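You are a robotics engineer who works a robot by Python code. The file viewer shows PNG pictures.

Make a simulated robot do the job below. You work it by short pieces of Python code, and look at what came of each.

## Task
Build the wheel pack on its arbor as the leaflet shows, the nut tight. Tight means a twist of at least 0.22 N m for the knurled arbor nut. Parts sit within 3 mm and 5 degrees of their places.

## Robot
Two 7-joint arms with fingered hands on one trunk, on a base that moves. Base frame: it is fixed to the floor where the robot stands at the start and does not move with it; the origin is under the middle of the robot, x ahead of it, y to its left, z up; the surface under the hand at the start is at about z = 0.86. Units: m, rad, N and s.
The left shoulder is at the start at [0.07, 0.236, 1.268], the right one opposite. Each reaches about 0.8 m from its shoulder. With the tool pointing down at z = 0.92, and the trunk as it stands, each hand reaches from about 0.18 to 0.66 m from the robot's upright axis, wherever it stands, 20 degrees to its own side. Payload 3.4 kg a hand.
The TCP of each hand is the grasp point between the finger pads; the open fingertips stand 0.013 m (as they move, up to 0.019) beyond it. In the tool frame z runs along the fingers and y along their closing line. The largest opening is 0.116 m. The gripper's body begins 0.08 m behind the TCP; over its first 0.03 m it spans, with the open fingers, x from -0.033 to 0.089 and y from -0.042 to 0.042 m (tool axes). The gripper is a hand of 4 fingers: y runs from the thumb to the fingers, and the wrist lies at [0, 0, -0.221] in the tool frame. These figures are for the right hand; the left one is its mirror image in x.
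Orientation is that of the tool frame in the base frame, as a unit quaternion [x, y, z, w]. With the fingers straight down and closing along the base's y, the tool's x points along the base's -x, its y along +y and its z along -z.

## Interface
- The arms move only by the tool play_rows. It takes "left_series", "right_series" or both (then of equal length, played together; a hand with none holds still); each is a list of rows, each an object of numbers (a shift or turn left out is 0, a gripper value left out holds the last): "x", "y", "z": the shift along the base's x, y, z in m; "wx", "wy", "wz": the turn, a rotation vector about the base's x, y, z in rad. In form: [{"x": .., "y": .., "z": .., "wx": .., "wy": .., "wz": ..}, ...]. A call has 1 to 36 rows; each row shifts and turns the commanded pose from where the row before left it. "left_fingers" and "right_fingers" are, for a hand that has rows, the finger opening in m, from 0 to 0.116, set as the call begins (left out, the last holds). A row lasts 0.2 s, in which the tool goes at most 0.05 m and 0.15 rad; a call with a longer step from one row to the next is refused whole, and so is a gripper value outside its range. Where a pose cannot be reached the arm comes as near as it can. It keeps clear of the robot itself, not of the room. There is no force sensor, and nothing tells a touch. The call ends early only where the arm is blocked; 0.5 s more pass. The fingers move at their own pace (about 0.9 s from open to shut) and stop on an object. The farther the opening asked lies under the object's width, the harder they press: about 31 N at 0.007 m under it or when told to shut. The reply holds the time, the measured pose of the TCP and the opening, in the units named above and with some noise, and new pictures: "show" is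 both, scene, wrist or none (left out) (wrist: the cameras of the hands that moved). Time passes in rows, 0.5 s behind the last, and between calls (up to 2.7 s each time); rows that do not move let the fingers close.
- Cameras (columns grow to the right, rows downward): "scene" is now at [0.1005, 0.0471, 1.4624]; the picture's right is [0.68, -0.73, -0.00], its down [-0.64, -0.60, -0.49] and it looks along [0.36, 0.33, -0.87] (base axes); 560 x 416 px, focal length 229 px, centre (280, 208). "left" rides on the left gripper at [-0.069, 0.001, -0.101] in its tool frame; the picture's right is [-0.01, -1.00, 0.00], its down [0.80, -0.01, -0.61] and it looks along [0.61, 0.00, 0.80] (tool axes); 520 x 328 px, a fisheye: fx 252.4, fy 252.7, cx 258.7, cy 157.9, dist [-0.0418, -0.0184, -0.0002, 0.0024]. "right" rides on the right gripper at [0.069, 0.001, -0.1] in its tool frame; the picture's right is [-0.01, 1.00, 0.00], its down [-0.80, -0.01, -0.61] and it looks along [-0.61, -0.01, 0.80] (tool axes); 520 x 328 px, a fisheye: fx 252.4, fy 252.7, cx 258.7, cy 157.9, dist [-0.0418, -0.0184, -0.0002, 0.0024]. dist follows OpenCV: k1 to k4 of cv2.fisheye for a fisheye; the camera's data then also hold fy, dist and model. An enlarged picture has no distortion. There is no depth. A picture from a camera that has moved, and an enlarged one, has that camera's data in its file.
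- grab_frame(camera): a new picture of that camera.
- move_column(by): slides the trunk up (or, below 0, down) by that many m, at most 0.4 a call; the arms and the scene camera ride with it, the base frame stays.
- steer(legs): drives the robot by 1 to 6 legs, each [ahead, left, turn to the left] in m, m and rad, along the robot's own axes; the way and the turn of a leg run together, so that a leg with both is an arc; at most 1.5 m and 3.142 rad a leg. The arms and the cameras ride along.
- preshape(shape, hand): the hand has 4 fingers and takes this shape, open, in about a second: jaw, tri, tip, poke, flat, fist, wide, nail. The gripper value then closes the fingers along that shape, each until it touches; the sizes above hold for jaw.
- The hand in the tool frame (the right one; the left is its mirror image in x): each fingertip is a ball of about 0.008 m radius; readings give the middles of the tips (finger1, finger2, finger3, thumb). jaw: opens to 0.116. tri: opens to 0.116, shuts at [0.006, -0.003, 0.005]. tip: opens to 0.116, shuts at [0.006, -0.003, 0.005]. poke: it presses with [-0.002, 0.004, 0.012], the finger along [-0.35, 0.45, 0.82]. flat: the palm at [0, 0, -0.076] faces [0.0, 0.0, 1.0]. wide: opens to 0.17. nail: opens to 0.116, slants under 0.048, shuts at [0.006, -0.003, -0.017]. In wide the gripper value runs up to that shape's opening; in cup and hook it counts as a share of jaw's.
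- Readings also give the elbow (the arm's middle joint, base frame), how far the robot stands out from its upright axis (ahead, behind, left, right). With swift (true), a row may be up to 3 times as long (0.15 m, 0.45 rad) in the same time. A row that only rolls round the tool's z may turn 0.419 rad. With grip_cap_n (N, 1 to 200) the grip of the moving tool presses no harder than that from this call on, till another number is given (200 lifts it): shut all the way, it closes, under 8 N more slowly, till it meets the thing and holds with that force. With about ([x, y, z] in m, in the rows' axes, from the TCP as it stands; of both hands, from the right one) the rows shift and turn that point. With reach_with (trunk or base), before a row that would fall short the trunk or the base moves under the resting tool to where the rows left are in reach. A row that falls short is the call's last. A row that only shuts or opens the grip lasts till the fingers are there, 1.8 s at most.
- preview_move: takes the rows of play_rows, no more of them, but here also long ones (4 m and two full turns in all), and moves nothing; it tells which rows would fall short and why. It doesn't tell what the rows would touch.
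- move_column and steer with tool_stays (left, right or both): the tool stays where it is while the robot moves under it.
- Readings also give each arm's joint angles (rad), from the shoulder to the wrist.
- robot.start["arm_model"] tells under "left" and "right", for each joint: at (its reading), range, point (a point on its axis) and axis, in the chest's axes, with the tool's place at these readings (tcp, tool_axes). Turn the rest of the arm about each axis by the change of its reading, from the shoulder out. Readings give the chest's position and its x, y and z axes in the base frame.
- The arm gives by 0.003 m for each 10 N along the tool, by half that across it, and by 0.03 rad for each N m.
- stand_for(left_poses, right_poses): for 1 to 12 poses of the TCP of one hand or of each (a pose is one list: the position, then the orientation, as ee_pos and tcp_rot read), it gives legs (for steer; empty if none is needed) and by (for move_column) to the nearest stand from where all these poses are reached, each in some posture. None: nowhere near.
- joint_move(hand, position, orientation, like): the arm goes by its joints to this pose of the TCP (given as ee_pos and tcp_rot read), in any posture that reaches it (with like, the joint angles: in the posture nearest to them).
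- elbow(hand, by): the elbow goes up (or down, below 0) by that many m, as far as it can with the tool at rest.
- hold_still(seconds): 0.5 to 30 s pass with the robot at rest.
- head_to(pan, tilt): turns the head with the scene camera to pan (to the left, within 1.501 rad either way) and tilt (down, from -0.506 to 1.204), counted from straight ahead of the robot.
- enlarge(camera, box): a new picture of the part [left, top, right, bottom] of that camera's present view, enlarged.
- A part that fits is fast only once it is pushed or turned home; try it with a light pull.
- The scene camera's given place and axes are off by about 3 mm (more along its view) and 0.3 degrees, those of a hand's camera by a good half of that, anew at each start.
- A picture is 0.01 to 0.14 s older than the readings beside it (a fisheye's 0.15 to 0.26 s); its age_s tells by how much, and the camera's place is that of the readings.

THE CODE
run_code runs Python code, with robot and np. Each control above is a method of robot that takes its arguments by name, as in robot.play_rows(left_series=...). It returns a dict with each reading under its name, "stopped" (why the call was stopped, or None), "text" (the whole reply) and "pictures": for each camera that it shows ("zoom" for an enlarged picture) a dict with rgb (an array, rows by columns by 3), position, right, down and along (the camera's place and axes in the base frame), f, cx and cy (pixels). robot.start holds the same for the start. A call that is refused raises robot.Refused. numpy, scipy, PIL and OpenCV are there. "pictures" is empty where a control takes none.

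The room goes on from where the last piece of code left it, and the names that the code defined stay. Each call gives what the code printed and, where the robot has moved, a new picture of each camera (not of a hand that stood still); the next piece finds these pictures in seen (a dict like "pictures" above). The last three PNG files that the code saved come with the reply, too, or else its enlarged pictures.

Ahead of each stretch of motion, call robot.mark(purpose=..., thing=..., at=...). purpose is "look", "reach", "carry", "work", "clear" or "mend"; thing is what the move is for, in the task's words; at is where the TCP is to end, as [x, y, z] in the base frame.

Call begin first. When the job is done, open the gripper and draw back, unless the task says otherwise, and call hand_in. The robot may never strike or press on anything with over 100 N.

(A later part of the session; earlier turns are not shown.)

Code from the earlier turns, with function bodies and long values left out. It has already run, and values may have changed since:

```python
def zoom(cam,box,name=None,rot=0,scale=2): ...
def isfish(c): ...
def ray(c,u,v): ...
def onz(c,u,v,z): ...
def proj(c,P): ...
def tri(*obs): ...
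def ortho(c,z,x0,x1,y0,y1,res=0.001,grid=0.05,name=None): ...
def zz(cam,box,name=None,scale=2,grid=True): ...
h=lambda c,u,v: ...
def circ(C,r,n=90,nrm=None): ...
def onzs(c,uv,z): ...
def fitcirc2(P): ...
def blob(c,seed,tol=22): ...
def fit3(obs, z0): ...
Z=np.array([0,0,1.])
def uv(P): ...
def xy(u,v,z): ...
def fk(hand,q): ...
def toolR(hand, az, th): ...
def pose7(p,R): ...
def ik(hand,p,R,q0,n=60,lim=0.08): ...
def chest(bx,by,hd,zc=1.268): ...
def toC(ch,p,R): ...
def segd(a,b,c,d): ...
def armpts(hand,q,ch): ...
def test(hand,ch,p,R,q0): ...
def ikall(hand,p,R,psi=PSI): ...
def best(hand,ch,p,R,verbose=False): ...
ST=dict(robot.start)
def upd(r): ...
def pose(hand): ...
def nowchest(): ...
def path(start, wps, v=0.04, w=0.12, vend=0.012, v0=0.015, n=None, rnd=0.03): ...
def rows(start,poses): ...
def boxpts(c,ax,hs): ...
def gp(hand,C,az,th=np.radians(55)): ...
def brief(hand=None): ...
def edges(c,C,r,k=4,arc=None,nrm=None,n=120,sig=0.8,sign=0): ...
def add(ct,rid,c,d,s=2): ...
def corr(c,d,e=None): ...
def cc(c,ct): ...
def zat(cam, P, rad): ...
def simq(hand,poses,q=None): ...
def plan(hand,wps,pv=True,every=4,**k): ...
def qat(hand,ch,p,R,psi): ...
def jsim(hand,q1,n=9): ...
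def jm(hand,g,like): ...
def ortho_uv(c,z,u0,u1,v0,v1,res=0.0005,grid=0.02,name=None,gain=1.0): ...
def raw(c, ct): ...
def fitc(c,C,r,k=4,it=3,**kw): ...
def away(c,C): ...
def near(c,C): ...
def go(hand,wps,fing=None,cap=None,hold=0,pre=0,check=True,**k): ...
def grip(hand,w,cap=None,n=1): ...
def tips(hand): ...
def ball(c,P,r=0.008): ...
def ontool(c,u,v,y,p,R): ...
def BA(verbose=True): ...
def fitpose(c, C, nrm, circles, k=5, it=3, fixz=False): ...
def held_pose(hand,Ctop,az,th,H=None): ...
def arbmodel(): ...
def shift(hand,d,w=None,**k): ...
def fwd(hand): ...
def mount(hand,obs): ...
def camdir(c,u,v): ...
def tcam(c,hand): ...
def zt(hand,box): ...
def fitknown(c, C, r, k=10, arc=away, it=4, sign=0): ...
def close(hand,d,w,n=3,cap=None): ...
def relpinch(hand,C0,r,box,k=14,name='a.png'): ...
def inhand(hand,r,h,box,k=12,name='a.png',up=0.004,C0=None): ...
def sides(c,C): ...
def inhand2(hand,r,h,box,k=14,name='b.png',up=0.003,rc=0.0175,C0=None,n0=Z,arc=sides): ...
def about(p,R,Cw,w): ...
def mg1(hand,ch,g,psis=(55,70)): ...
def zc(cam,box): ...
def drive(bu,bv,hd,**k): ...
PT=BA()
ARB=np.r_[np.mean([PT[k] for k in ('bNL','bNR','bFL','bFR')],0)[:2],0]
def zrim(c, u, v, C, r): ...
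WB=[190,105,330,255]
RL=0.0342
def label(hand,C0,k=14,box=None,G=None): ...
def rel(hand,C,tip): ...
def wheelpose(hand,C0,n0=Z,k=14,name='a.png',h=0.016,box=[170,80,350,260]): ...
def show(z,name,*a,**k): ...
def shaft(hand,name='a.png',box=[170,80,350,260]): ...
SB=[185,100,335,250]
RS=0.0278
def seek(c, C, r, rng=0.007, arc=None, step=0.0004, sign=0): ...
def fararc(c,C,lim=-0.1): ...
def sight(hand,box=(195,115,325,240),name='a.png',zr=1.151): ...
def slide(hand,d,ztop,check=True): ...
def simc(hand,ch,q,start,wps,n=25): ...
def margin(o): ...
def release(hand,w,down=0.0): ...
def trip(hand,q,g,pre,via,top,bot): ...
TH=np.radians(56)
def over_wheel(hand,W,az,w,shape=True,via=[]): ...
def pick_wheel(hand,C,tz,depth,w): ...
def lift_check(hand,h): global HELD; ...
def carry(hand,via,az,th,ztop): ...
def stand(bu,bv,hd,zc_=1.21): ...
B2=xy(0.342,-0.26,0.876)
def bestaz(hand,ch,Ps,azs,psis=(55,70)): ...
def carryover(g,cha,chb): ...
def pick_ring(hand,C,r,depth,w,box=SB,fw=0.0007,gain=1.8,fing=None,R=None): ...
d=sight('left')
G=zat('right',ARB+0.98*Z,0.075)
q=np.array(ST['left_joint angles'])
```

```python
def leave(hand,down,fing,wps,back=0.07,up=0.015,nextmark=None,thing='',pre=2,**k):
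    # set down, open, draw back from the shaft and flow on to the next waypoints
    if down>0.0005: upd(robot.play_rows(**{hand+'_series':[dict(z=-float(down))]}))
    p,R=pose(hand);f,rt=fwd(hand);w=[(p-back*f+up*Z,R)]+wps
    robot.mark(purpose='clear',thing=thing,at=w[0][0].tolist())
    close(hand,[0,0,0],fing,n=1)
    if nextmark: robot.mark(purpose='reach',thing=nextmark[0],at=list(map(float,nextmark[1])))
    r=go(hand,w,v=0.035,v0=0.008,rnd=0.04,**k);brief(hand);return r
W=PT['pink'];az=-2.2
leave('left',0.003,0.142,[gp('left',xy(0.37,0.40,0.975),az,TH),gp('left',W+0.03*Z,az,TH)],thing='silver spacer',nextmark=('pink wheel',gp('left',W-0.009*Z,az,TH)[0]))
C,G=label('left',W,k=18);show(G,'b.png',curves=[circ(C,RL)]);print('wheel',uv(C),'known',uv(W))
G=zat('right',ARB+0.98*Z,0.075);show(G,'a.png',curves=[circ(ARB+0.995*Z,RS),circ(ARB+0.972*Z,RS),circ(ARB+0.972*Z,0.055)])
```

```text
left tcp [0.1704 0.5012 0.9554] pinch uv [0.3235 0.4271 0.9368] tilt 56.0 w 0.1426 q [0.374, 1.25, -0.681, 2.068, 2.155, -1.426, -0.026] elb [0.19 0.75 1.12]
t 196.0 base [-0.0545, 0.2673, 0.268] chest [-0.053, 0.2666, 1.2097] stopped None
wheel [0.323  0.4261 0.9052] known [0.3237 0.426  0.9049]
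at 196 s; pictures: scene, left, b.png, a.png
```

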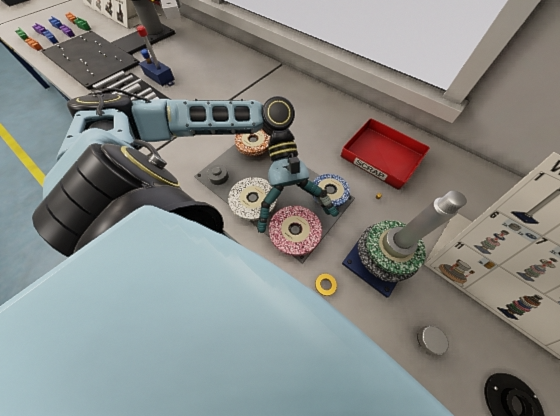

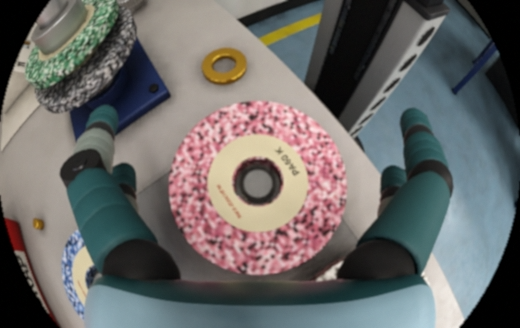

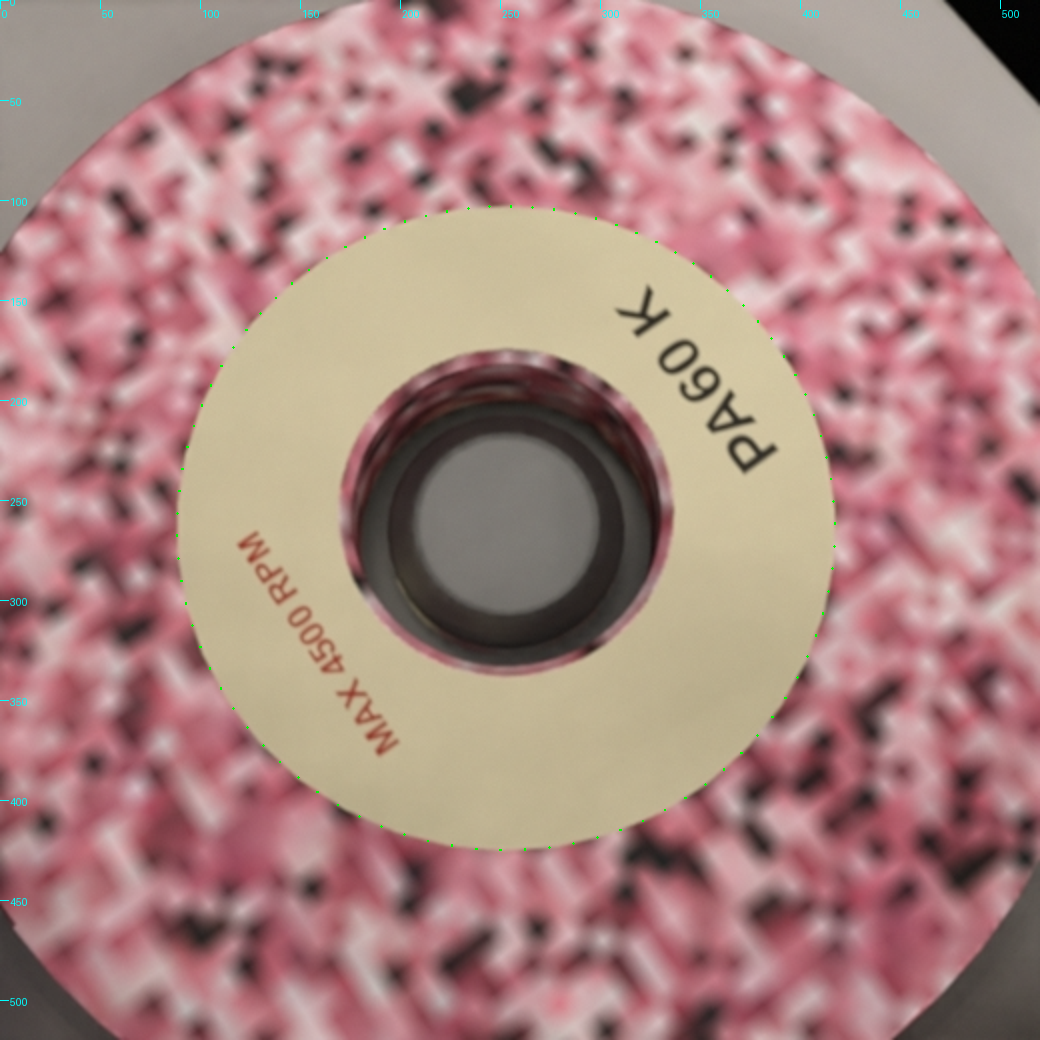

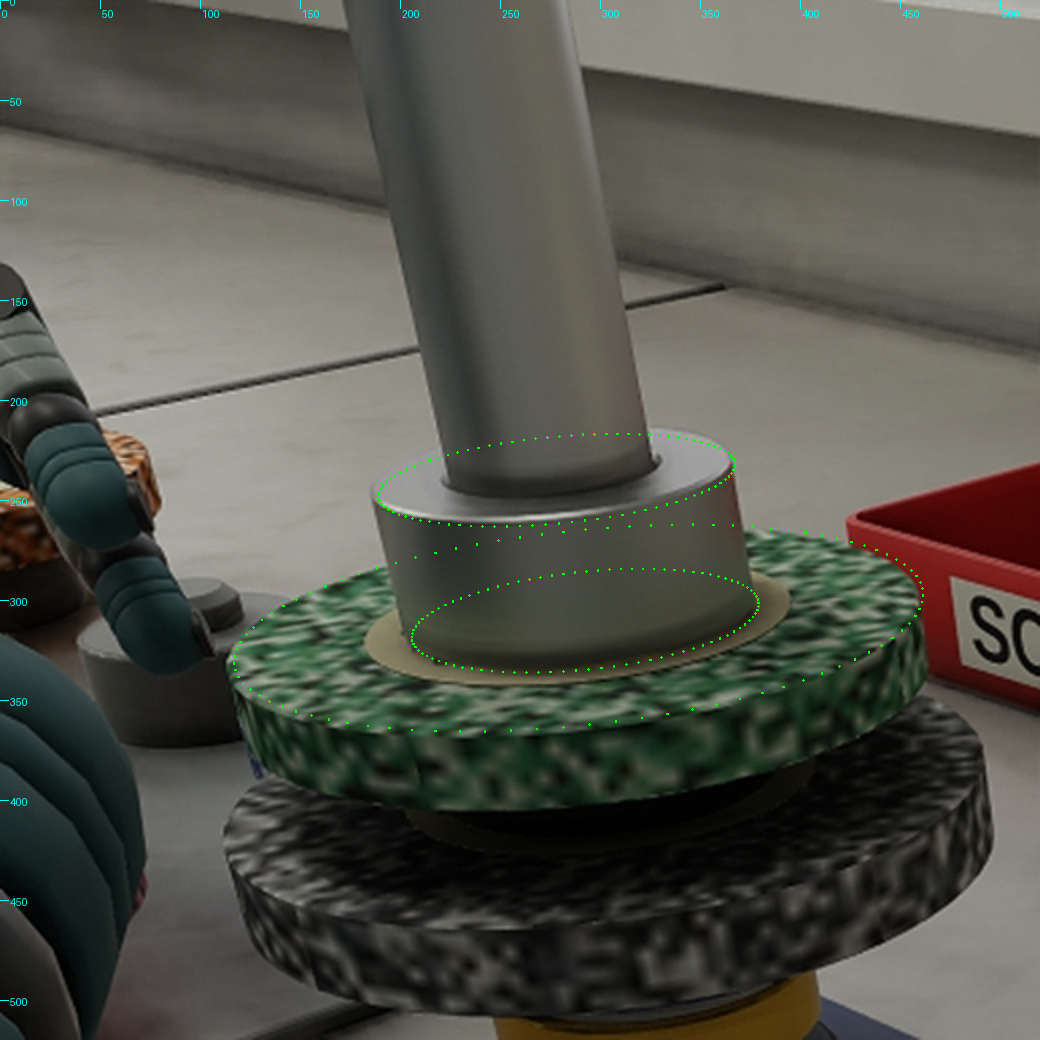

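```python
Cc=pick_wheel('left',C,0.0028,0.009,0.066)
if Cc is not None:
    HELD=wheelpose('left',Cc,h=0.016,name=None)
    robot.mark(purpose='carry',thing='pink wheel',at=gp('left',ARB+1.003*Z,-2.0,TH)[0].tolist())
    ok=lift_check('left',0.016);print(ok,ST['left_fingertips'])
    HELD=wheelpose('left',pose('left')[0]+pose('left')[1]@HELD['c'],h=0.016)
```

```text
part rel pinch: fwd -0.3 right -0.0 up 8.1 mm [0.3232 0.4256 0.9046]
closed 0.0738 [[-0.0195, 0.0399, 0.004], [0.0184, 0.0674, -0.0013], [0.0191, -0.0671, -0.0012], [-0.0197, -0.0407, 0.0046]]
wheel rel tips: fwd 1.3 right 0.2 up 10.0 mm; normal fwd 1.9 right 0.0 deg; rin 17.4 res 0.06 [0.3249 0.4279 0.9076]
wheel rel tips: fwd 2.4 right 0.7 up 9.4 mm; normal fwd 3.2 right -0.2 deg; rin 17.3 res 0.08 [0.3228 0.4268 0.9251]
False [[-0.0195, 0.0399, 0.004], [0.0184, 0.0674, -0.0013], [0.0191, -0.0671, -0.0012], [-0.0197, -0.0407, 0.0046]]
wheel rel tips: fwd 2.4 right 0.7 up 9.5 mm; normal fwd 3.3 right -0.1 deg; rin 17.3 res 0.07 [0.3228 0.4267 0.9251]
at 202 s; pictures: scene, left, a.png
```

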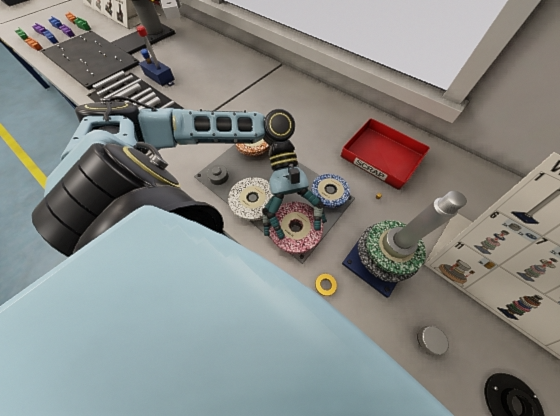

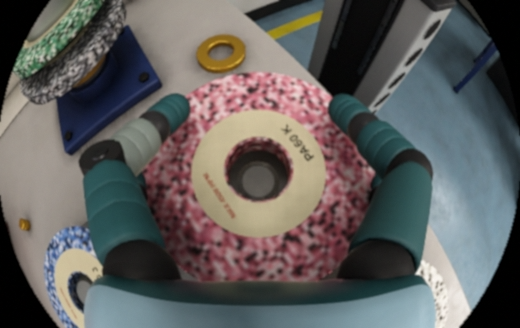

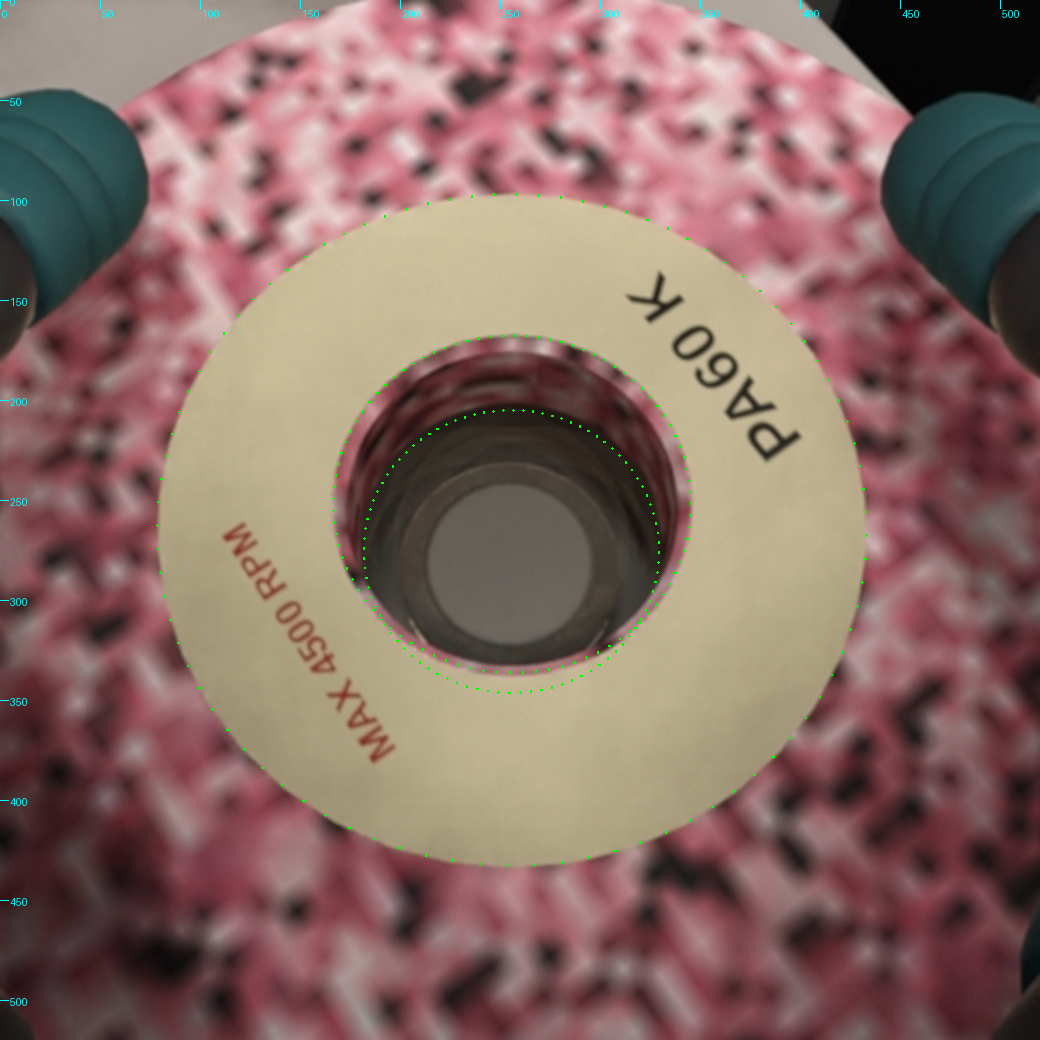

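```python
def level_th(hand,H):
    # hand tilt at which the held part lies level
    n=H['n'];s=1 if hand=='right' else -1
    return float(np.arctan2(s*n[0],-n[2]))
th=level_th('left',HELD);print(np.degrees(th))
r=carry('left',[(xy(0.335,0.41,1.04),-2.2),(xy(0.365,0.335,1.185),-2.08)],-2.0,th,1.177)
HELD=wheelpose('left',pose('left')[0]+pose('left')[1]@HELD['c'],h=0.016,name=None)
d=sight('left');print(d)
```

```text
59.36258164762704
left tcp [0.3047 0.3384 1.1819] pinch uv [0.398  0.2301 1.163 ] tilt 59.2 w 0.0748 q [1.178, 0.597, -0.833, 1.899, 2.094, -1.356, 0.887] elb [0.35 0.63 1.14]
t 207.5 base [-0.0545, 0.2673, 0.268] chest [-0.0519, 0.2656, 1.2097] stopped None
wheel rel tips: fwd 2.5 right -0.1 up 8.4 mm; normal fwd 1.0 right -0.4 deg; rin 17.4 res 0.05 [0.3994 0.2324 1.1748]
arbor rel bore: fwd -2.9 right 2.0 mm, part top above rim 23.8 mm; r 11.9 res 0.03 n 64 [0.3988 0.2359 1.151 ]
[-0.00164328  0.00307905 -0.        ]
at 208 s; pictures: scene, left, a.png
```

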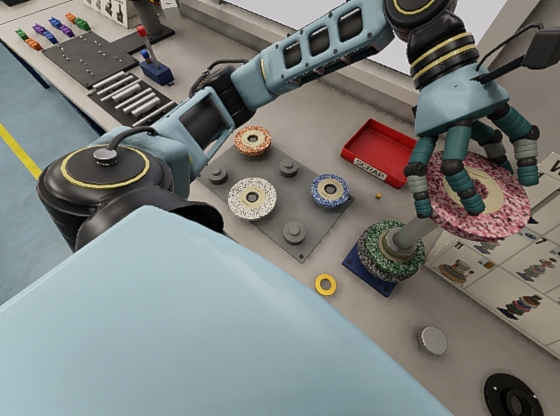

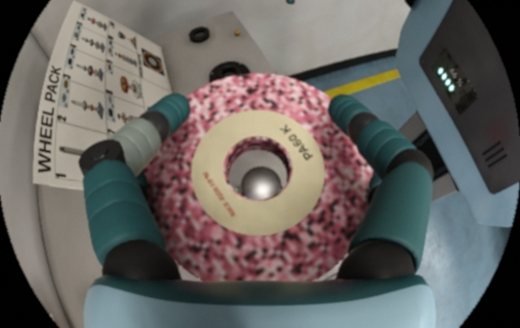

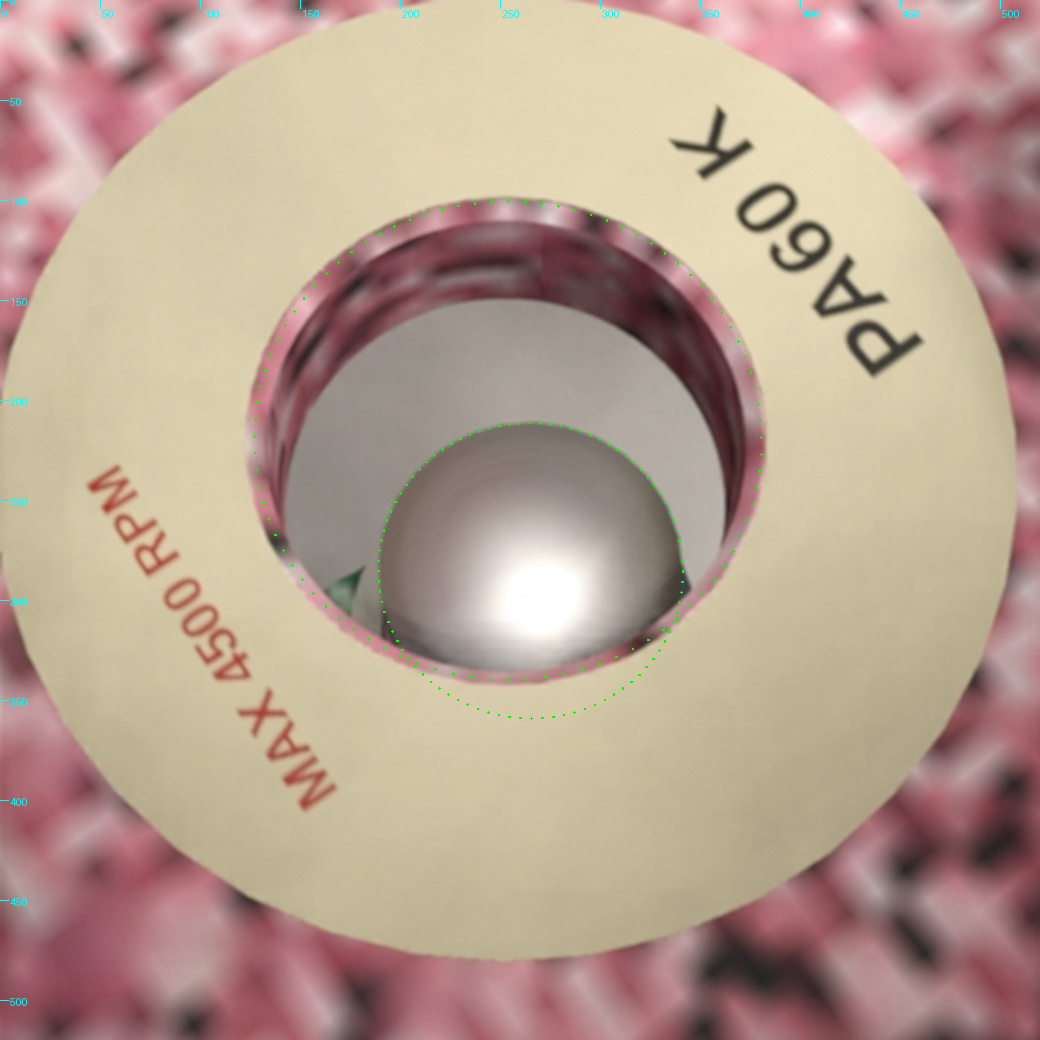

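```python
r=slide('left',d,1.085);brief('left')
p,R=pose('left');H2=wheelpose('left',p+R@HELD['c'],n0=R@HELD['n'],h=0.016,k=6,name='b.png');print((H2['c']-HELD['c'])*1e3)
G=zat('right',ARB+1.06*Z,0.09);show(G,'a.png',curves=[circ(p+R@HELD['c'],0.0625)])
```

```text
part top at [0.3987 0.2373 1.0872] None
left tcp [0.3025 0.3428 1.0943] pinch uv [0.3973 0.2349 1.0754] tilt 59.4 w 0.0751 q [0.974, 0.661, -0.888, 1.946, 1.997, -1.283, 0.723] elb [0.32 0.64 1.09]
t 212.9 base [-0.0545, 0.2674, 0.268] chest [-0.0518, 0.2664, 1.2089] stopped None
wheel rel tips: fwd 2.5 right 0.2 up 8.7 mm; normal fwd 0.7 right -0.2 deg; rin 17.4 res 0.07 [0.3984 0.2365 1.0869]
[-0.14113546  0.08459717  0.81691963]
at 215 s; pictures: scene, left, b.png, a.png
```

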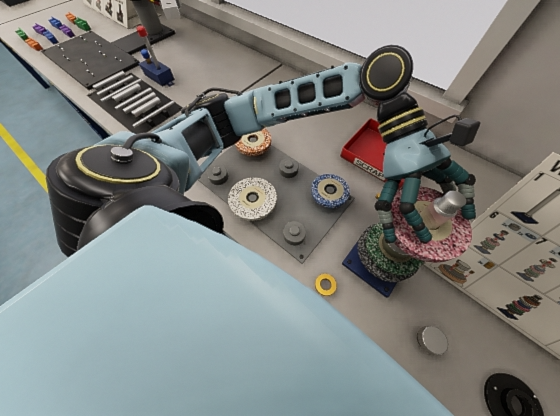

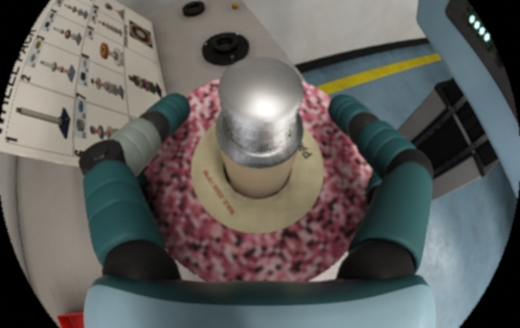

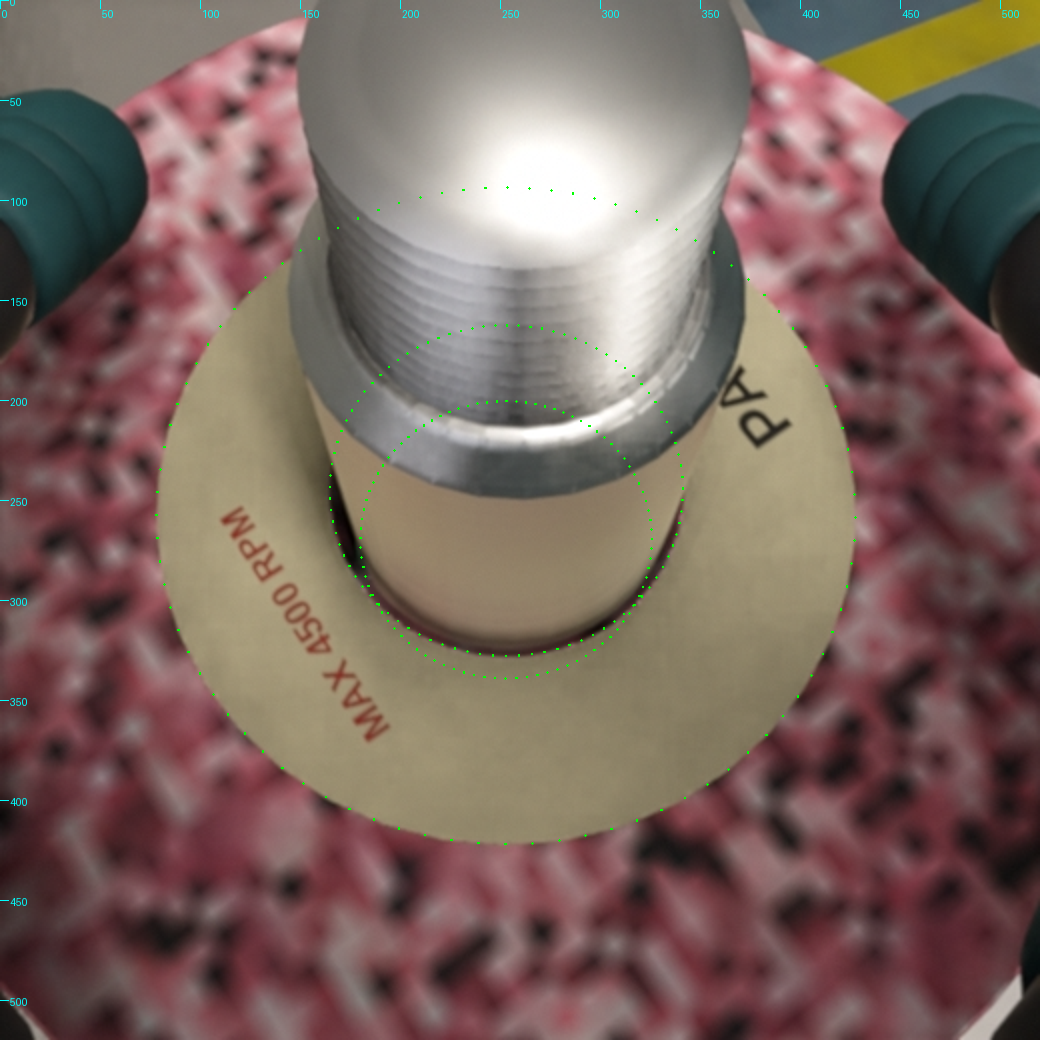

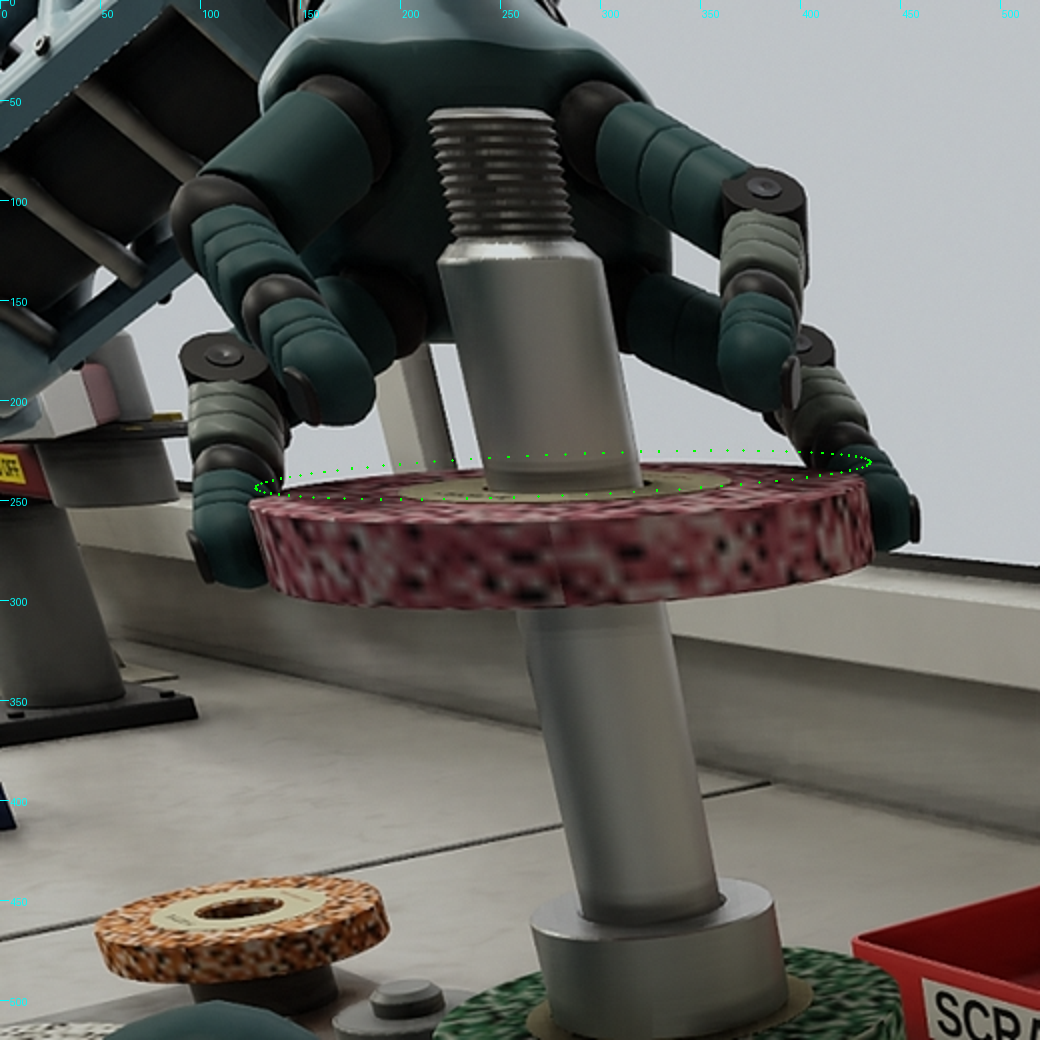

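```python
f,rt=fwd('left')
def slide2(hand,d,ztop):
    p,R=pose(hand);C=p+R@HELD['c']
    r=go(hand,[(p+d+(ztop-C[2])*Z,R)],v=0.02,v0=0.008,vend=0.003);p,R=pose(hand);print('part top at',uv(p+R@HELD['c']));return r
r=slide2('left',0.0005*rt+0.0003*f,1.0135);brief('left')
p,R=pose('left');H2=wheelpose('left',p+R@HELD['c'],n0=R@HELD['n'],h=0.016,k=6,name='b.png');print((H2['c']-HELD['c'])*1e3)
G=zat('right',ARB+1.0*Z,0.08);show(G,'a.png',curves=[circ(ARB+1.012*Z,0.0625),circ(ARB+0.996*Z,0.0625)])
```

```text
part top at [0.3971 0.2381 1.0141]
left tcp [0.3007 0.3431 1.0212] pinch uv [0.3958 0.2358 1.0023] tilt 59.2 w 0.0752 q [0.843, 0.686, -0.962, 1.916, 1.929, -1.213, 0.564] elb [0.31 0.65 1.07]
t 218.4 base [-0.0545, 0.2674, 0.268] chest [-0.0516, 0.2667, 1.2093] stopped None
wheel rel tips: fwd 3.5 right -0.2 up 8.4 mm; normal fwd 1.5 right 0.1 deg; rin 17.3 res 0.11 [0.3967 0.2363 1.0135]
[-0.43467825  0.42536344  1.85940186]
at 220 s; pictures: scene, left, b.png, a.png
```

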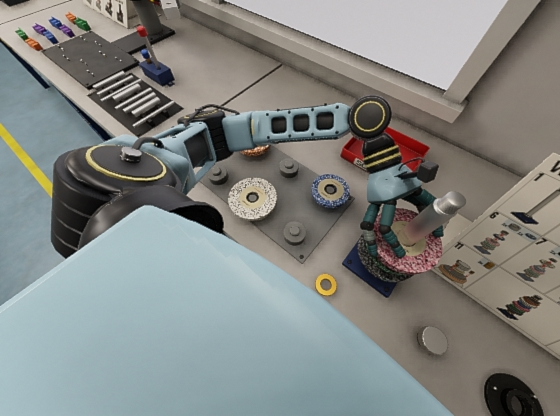

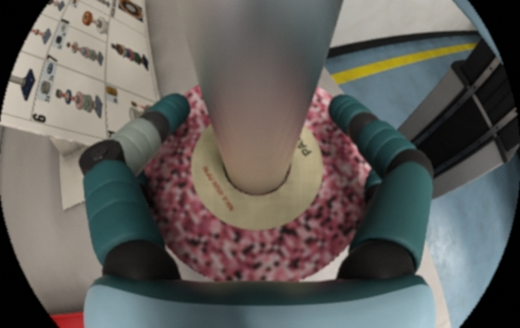

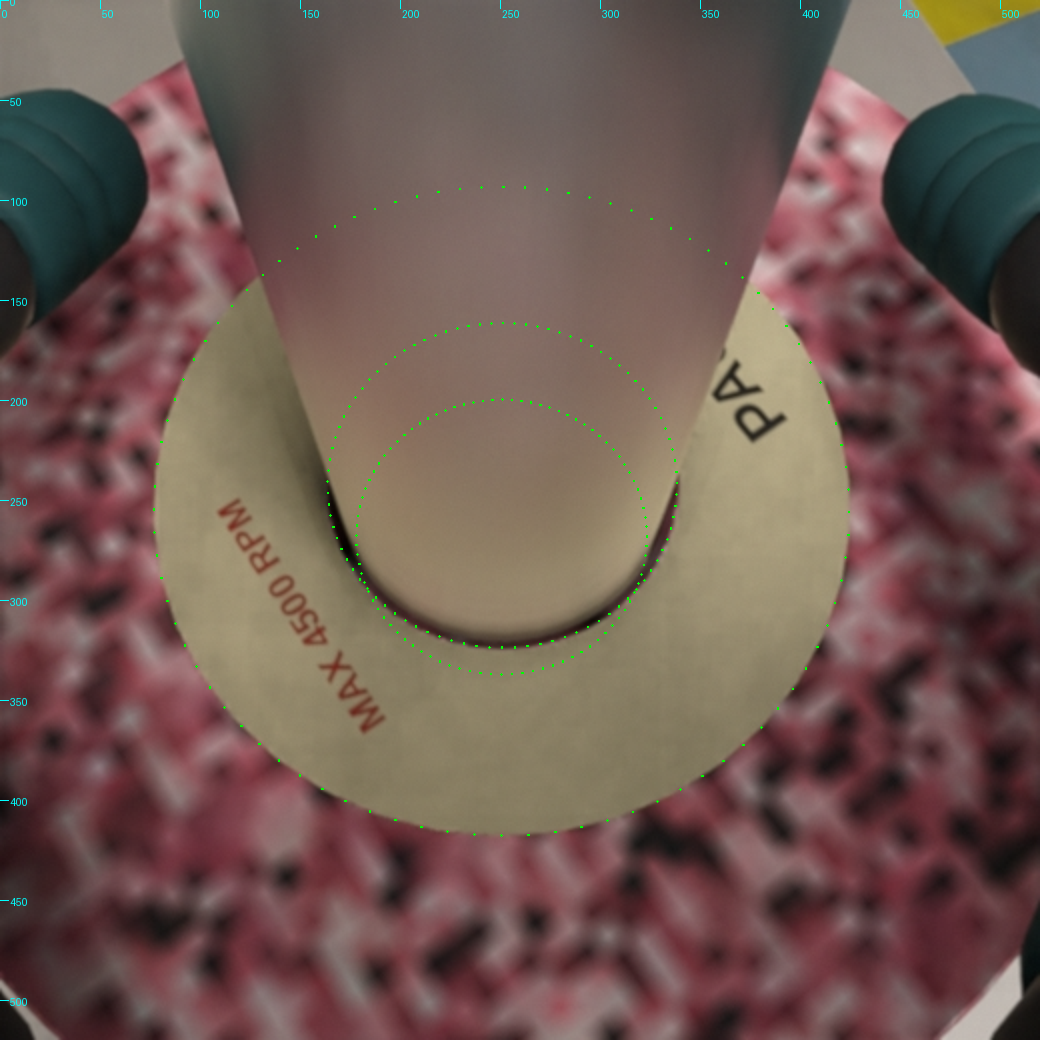

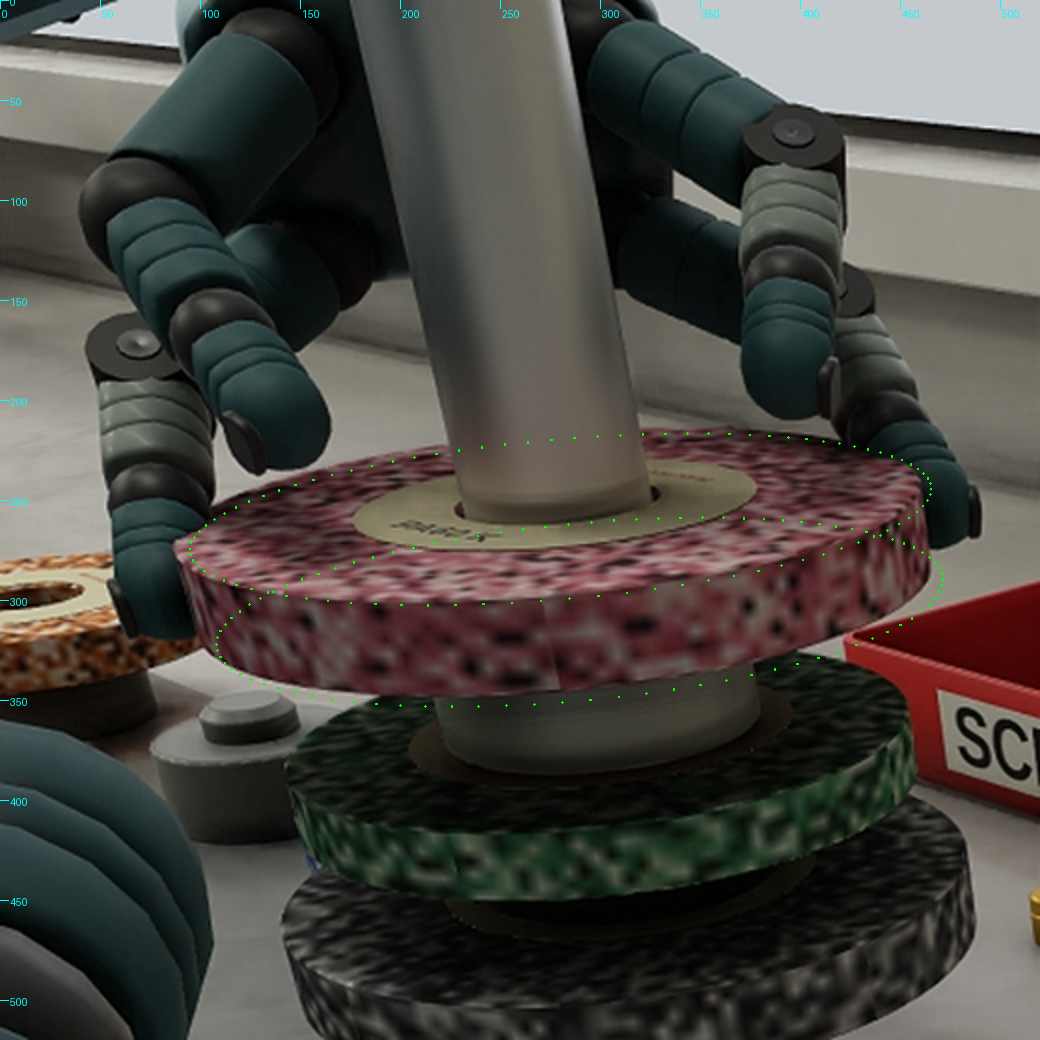

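```python
W=PT['blue'];az=-1.8
leave('left',0.001,0.142,[gp('left',xy(0.46,0.40,0.99),az,TH),gp('left',W+0.035*Z,az,TH)],thing='pink wheel',nextmark=('blue wheel',gp('left',W-0.0075*Z,az,TH)[0]),back=0.08)
CB,G=label('left',W,k=18);show(G,'b.png',curves=[circ(CB,RL)]);print('wheel',uv(CB),'known',uv(W))
G=zat('right',ARB+1.0*Z,0.08);show(G,'a.png',curves=[circ(ARB+1.012*Z,0.0625),circ(ARB+0.996*Z,0.0625)])
ch=nowchest()
for az in (0.4,0.6,0.8,1.0):
    for psi in (45,60,75):
        print(az,psi,qat('right',ch,*gp('right',B2+0.06*Z,az,TH),psi))
brief('right')
```

```text
left tcp [0.3167 0.5503 0.9572] pinch uv [0.4755 0.4287 0.9386] tilt 56.2 w 0.1398 q [0.651, 1.051, -0.787, 1.667, 2.128, -1.333, 0.134] elb [0.24 0.72 1.1 ]
t 227.5 base [-0.0545, 0.2673, 0.268] chest [-0.0527, 0.2653, 1.2086] stopped None
wheel [0.4742 0.4266 0.9025] known [0.474  0.426  0.9024]
0.4 45 ([(array([-0.57,  0.5 ,  1.06,  1.86,  1.64, -1.39,  0.5 ]), 0.58), (array([-0.57,  0.5 ,  1.06,  1.86, -1.51,  1.39, -2.64]), 0.36)], array([-0.03, -0.12,  1.01]))
0.4 60 ([(array([-0.79,  0.61,  1.03,  1.86,  1.81, -1.19,  0.47]), 0.36), (array([-0.79,  0.61,  1.03,  1.86, -1.33,  1.19, -2.67]), 0.33)], array([-0.06, -0.14,  1.05]))
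0.4 75 ([(array([ 2.11,  2.42, -2.11,  1.86,  2.02, -1.01,  0.4 ]), 0.15), (array([ 2.11,  2.42, -2.11,  1.86, -1.12,  1.01, -2.74]), 0.15)], array([-0.08, -0.16,  1.1 ]))
0.6 45 ([(array([-0.5 ,  0.61,  1.02,  1.71,  1.72, -1.54,  0.35]), 0.46), (array([-0.5 ,  0.61,  1.02,  1.71, -1.43,  1.54, -2.79]), 0.21)], array([-0.01, -0.14,  1.02]))
0.6 60 ([(array([-0.73,  0.72,  1.  ,  1.71,  1.9 , -1.36,  0.3 ]), 0.43), (array([-0.73,  0.72,  1.  ,  1.71, -1.24,  1.36, -2.84]), 0.16)], array([-0.04, -0.16,  1.06]))
0.6 75 ([(array([-0.97,  0.83,  1.  ,  1.71,  2.11, -1.19,  0.22]), 0.18), (array([ 2.17,  2.31, -2.14,  1.71,  2.11, -1.19,  0.22]), 0.25)], array([-0.05, -0.18,  1.1 ]))
0.8 45 ([(array([-0.42,  0.72,  0.96,  1.54,  1.76, -1.7 ,  0.2 ]), 0.31), (array([ 2.72,  2.43, -2.18,  1.54,  1.76, -1.7 ,  0.2 ]), 0.14)], array([ 0.02, -0.16,  1.03]))
0.8 60 ([(array([-0.63,  0.83,  0.93,  1.54,  1.96, -1.53,  0.15]), 0.48), (array([ 2.51,  2.31, -2.21,  1.54,  1.96, -1.53,  0.15]), 0.25)], array([-0.01, -0.18,  1.06]))
0.8 75 ([(array([-0.88,  0.94,  0.94,  1.54,  2.16, -1.38,  0.07]), 0.28), (array([ 2.27,  2.2 , -2.21,  1.54,  2.16, -1.38,  0.07]), 0.36)], array([-0.02, -0.2 ,  1.1 ]))
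1.0 45 ([(array([-0.3 ,  0.82,  0.86,  1.37,  1.77, -1.85,  0.05]), 0.16), (array([ 2.84,  2.32, -2.29,  1.37,  1.77, -1.85,  0.05]), 0.13)], array([ 0.05, -0.18,  1.04]))
1.0 60 ([(array([-0.5 ,  0.93,  0.82,  1.37,  1.97, -1.7 ,  0.  ]), 0.31), (array([ 2.64,  2.21, -2.33,  1.37,  1.97, -1.7 ,  0.  ]), 0.24)], array([ 0.02, -0.2 ,  1.07]))
1.0 75 ([(array([-0.74,  1.05,  0.81,  1.37,  2.18, -1.56, -0.07]), 0.42), (array([ 2.41,  2.09, -2.33,  1.37,  2.18, -1.56, -0.07]), 0.24)], array([ 0.01, -0.22,  1.11]))
right tcp [ 0.2603 -0.0524  1.0593] pinch uv [ 0.2354 -0.1274  1.0408] tilt 94.8 w 0.1158 q [0.056, 2.166, -1.635, 2.037, 0.775, 1.745, 1.665] elb [ 0.07 -0.21  1.34]
t 227.5 base [-0.0545, 0.2673, 0.268] chest [-0.0527, 0.2653, 1.2086] stopped None
at 227 s; pictures: scene, left, b.png, a.png
```

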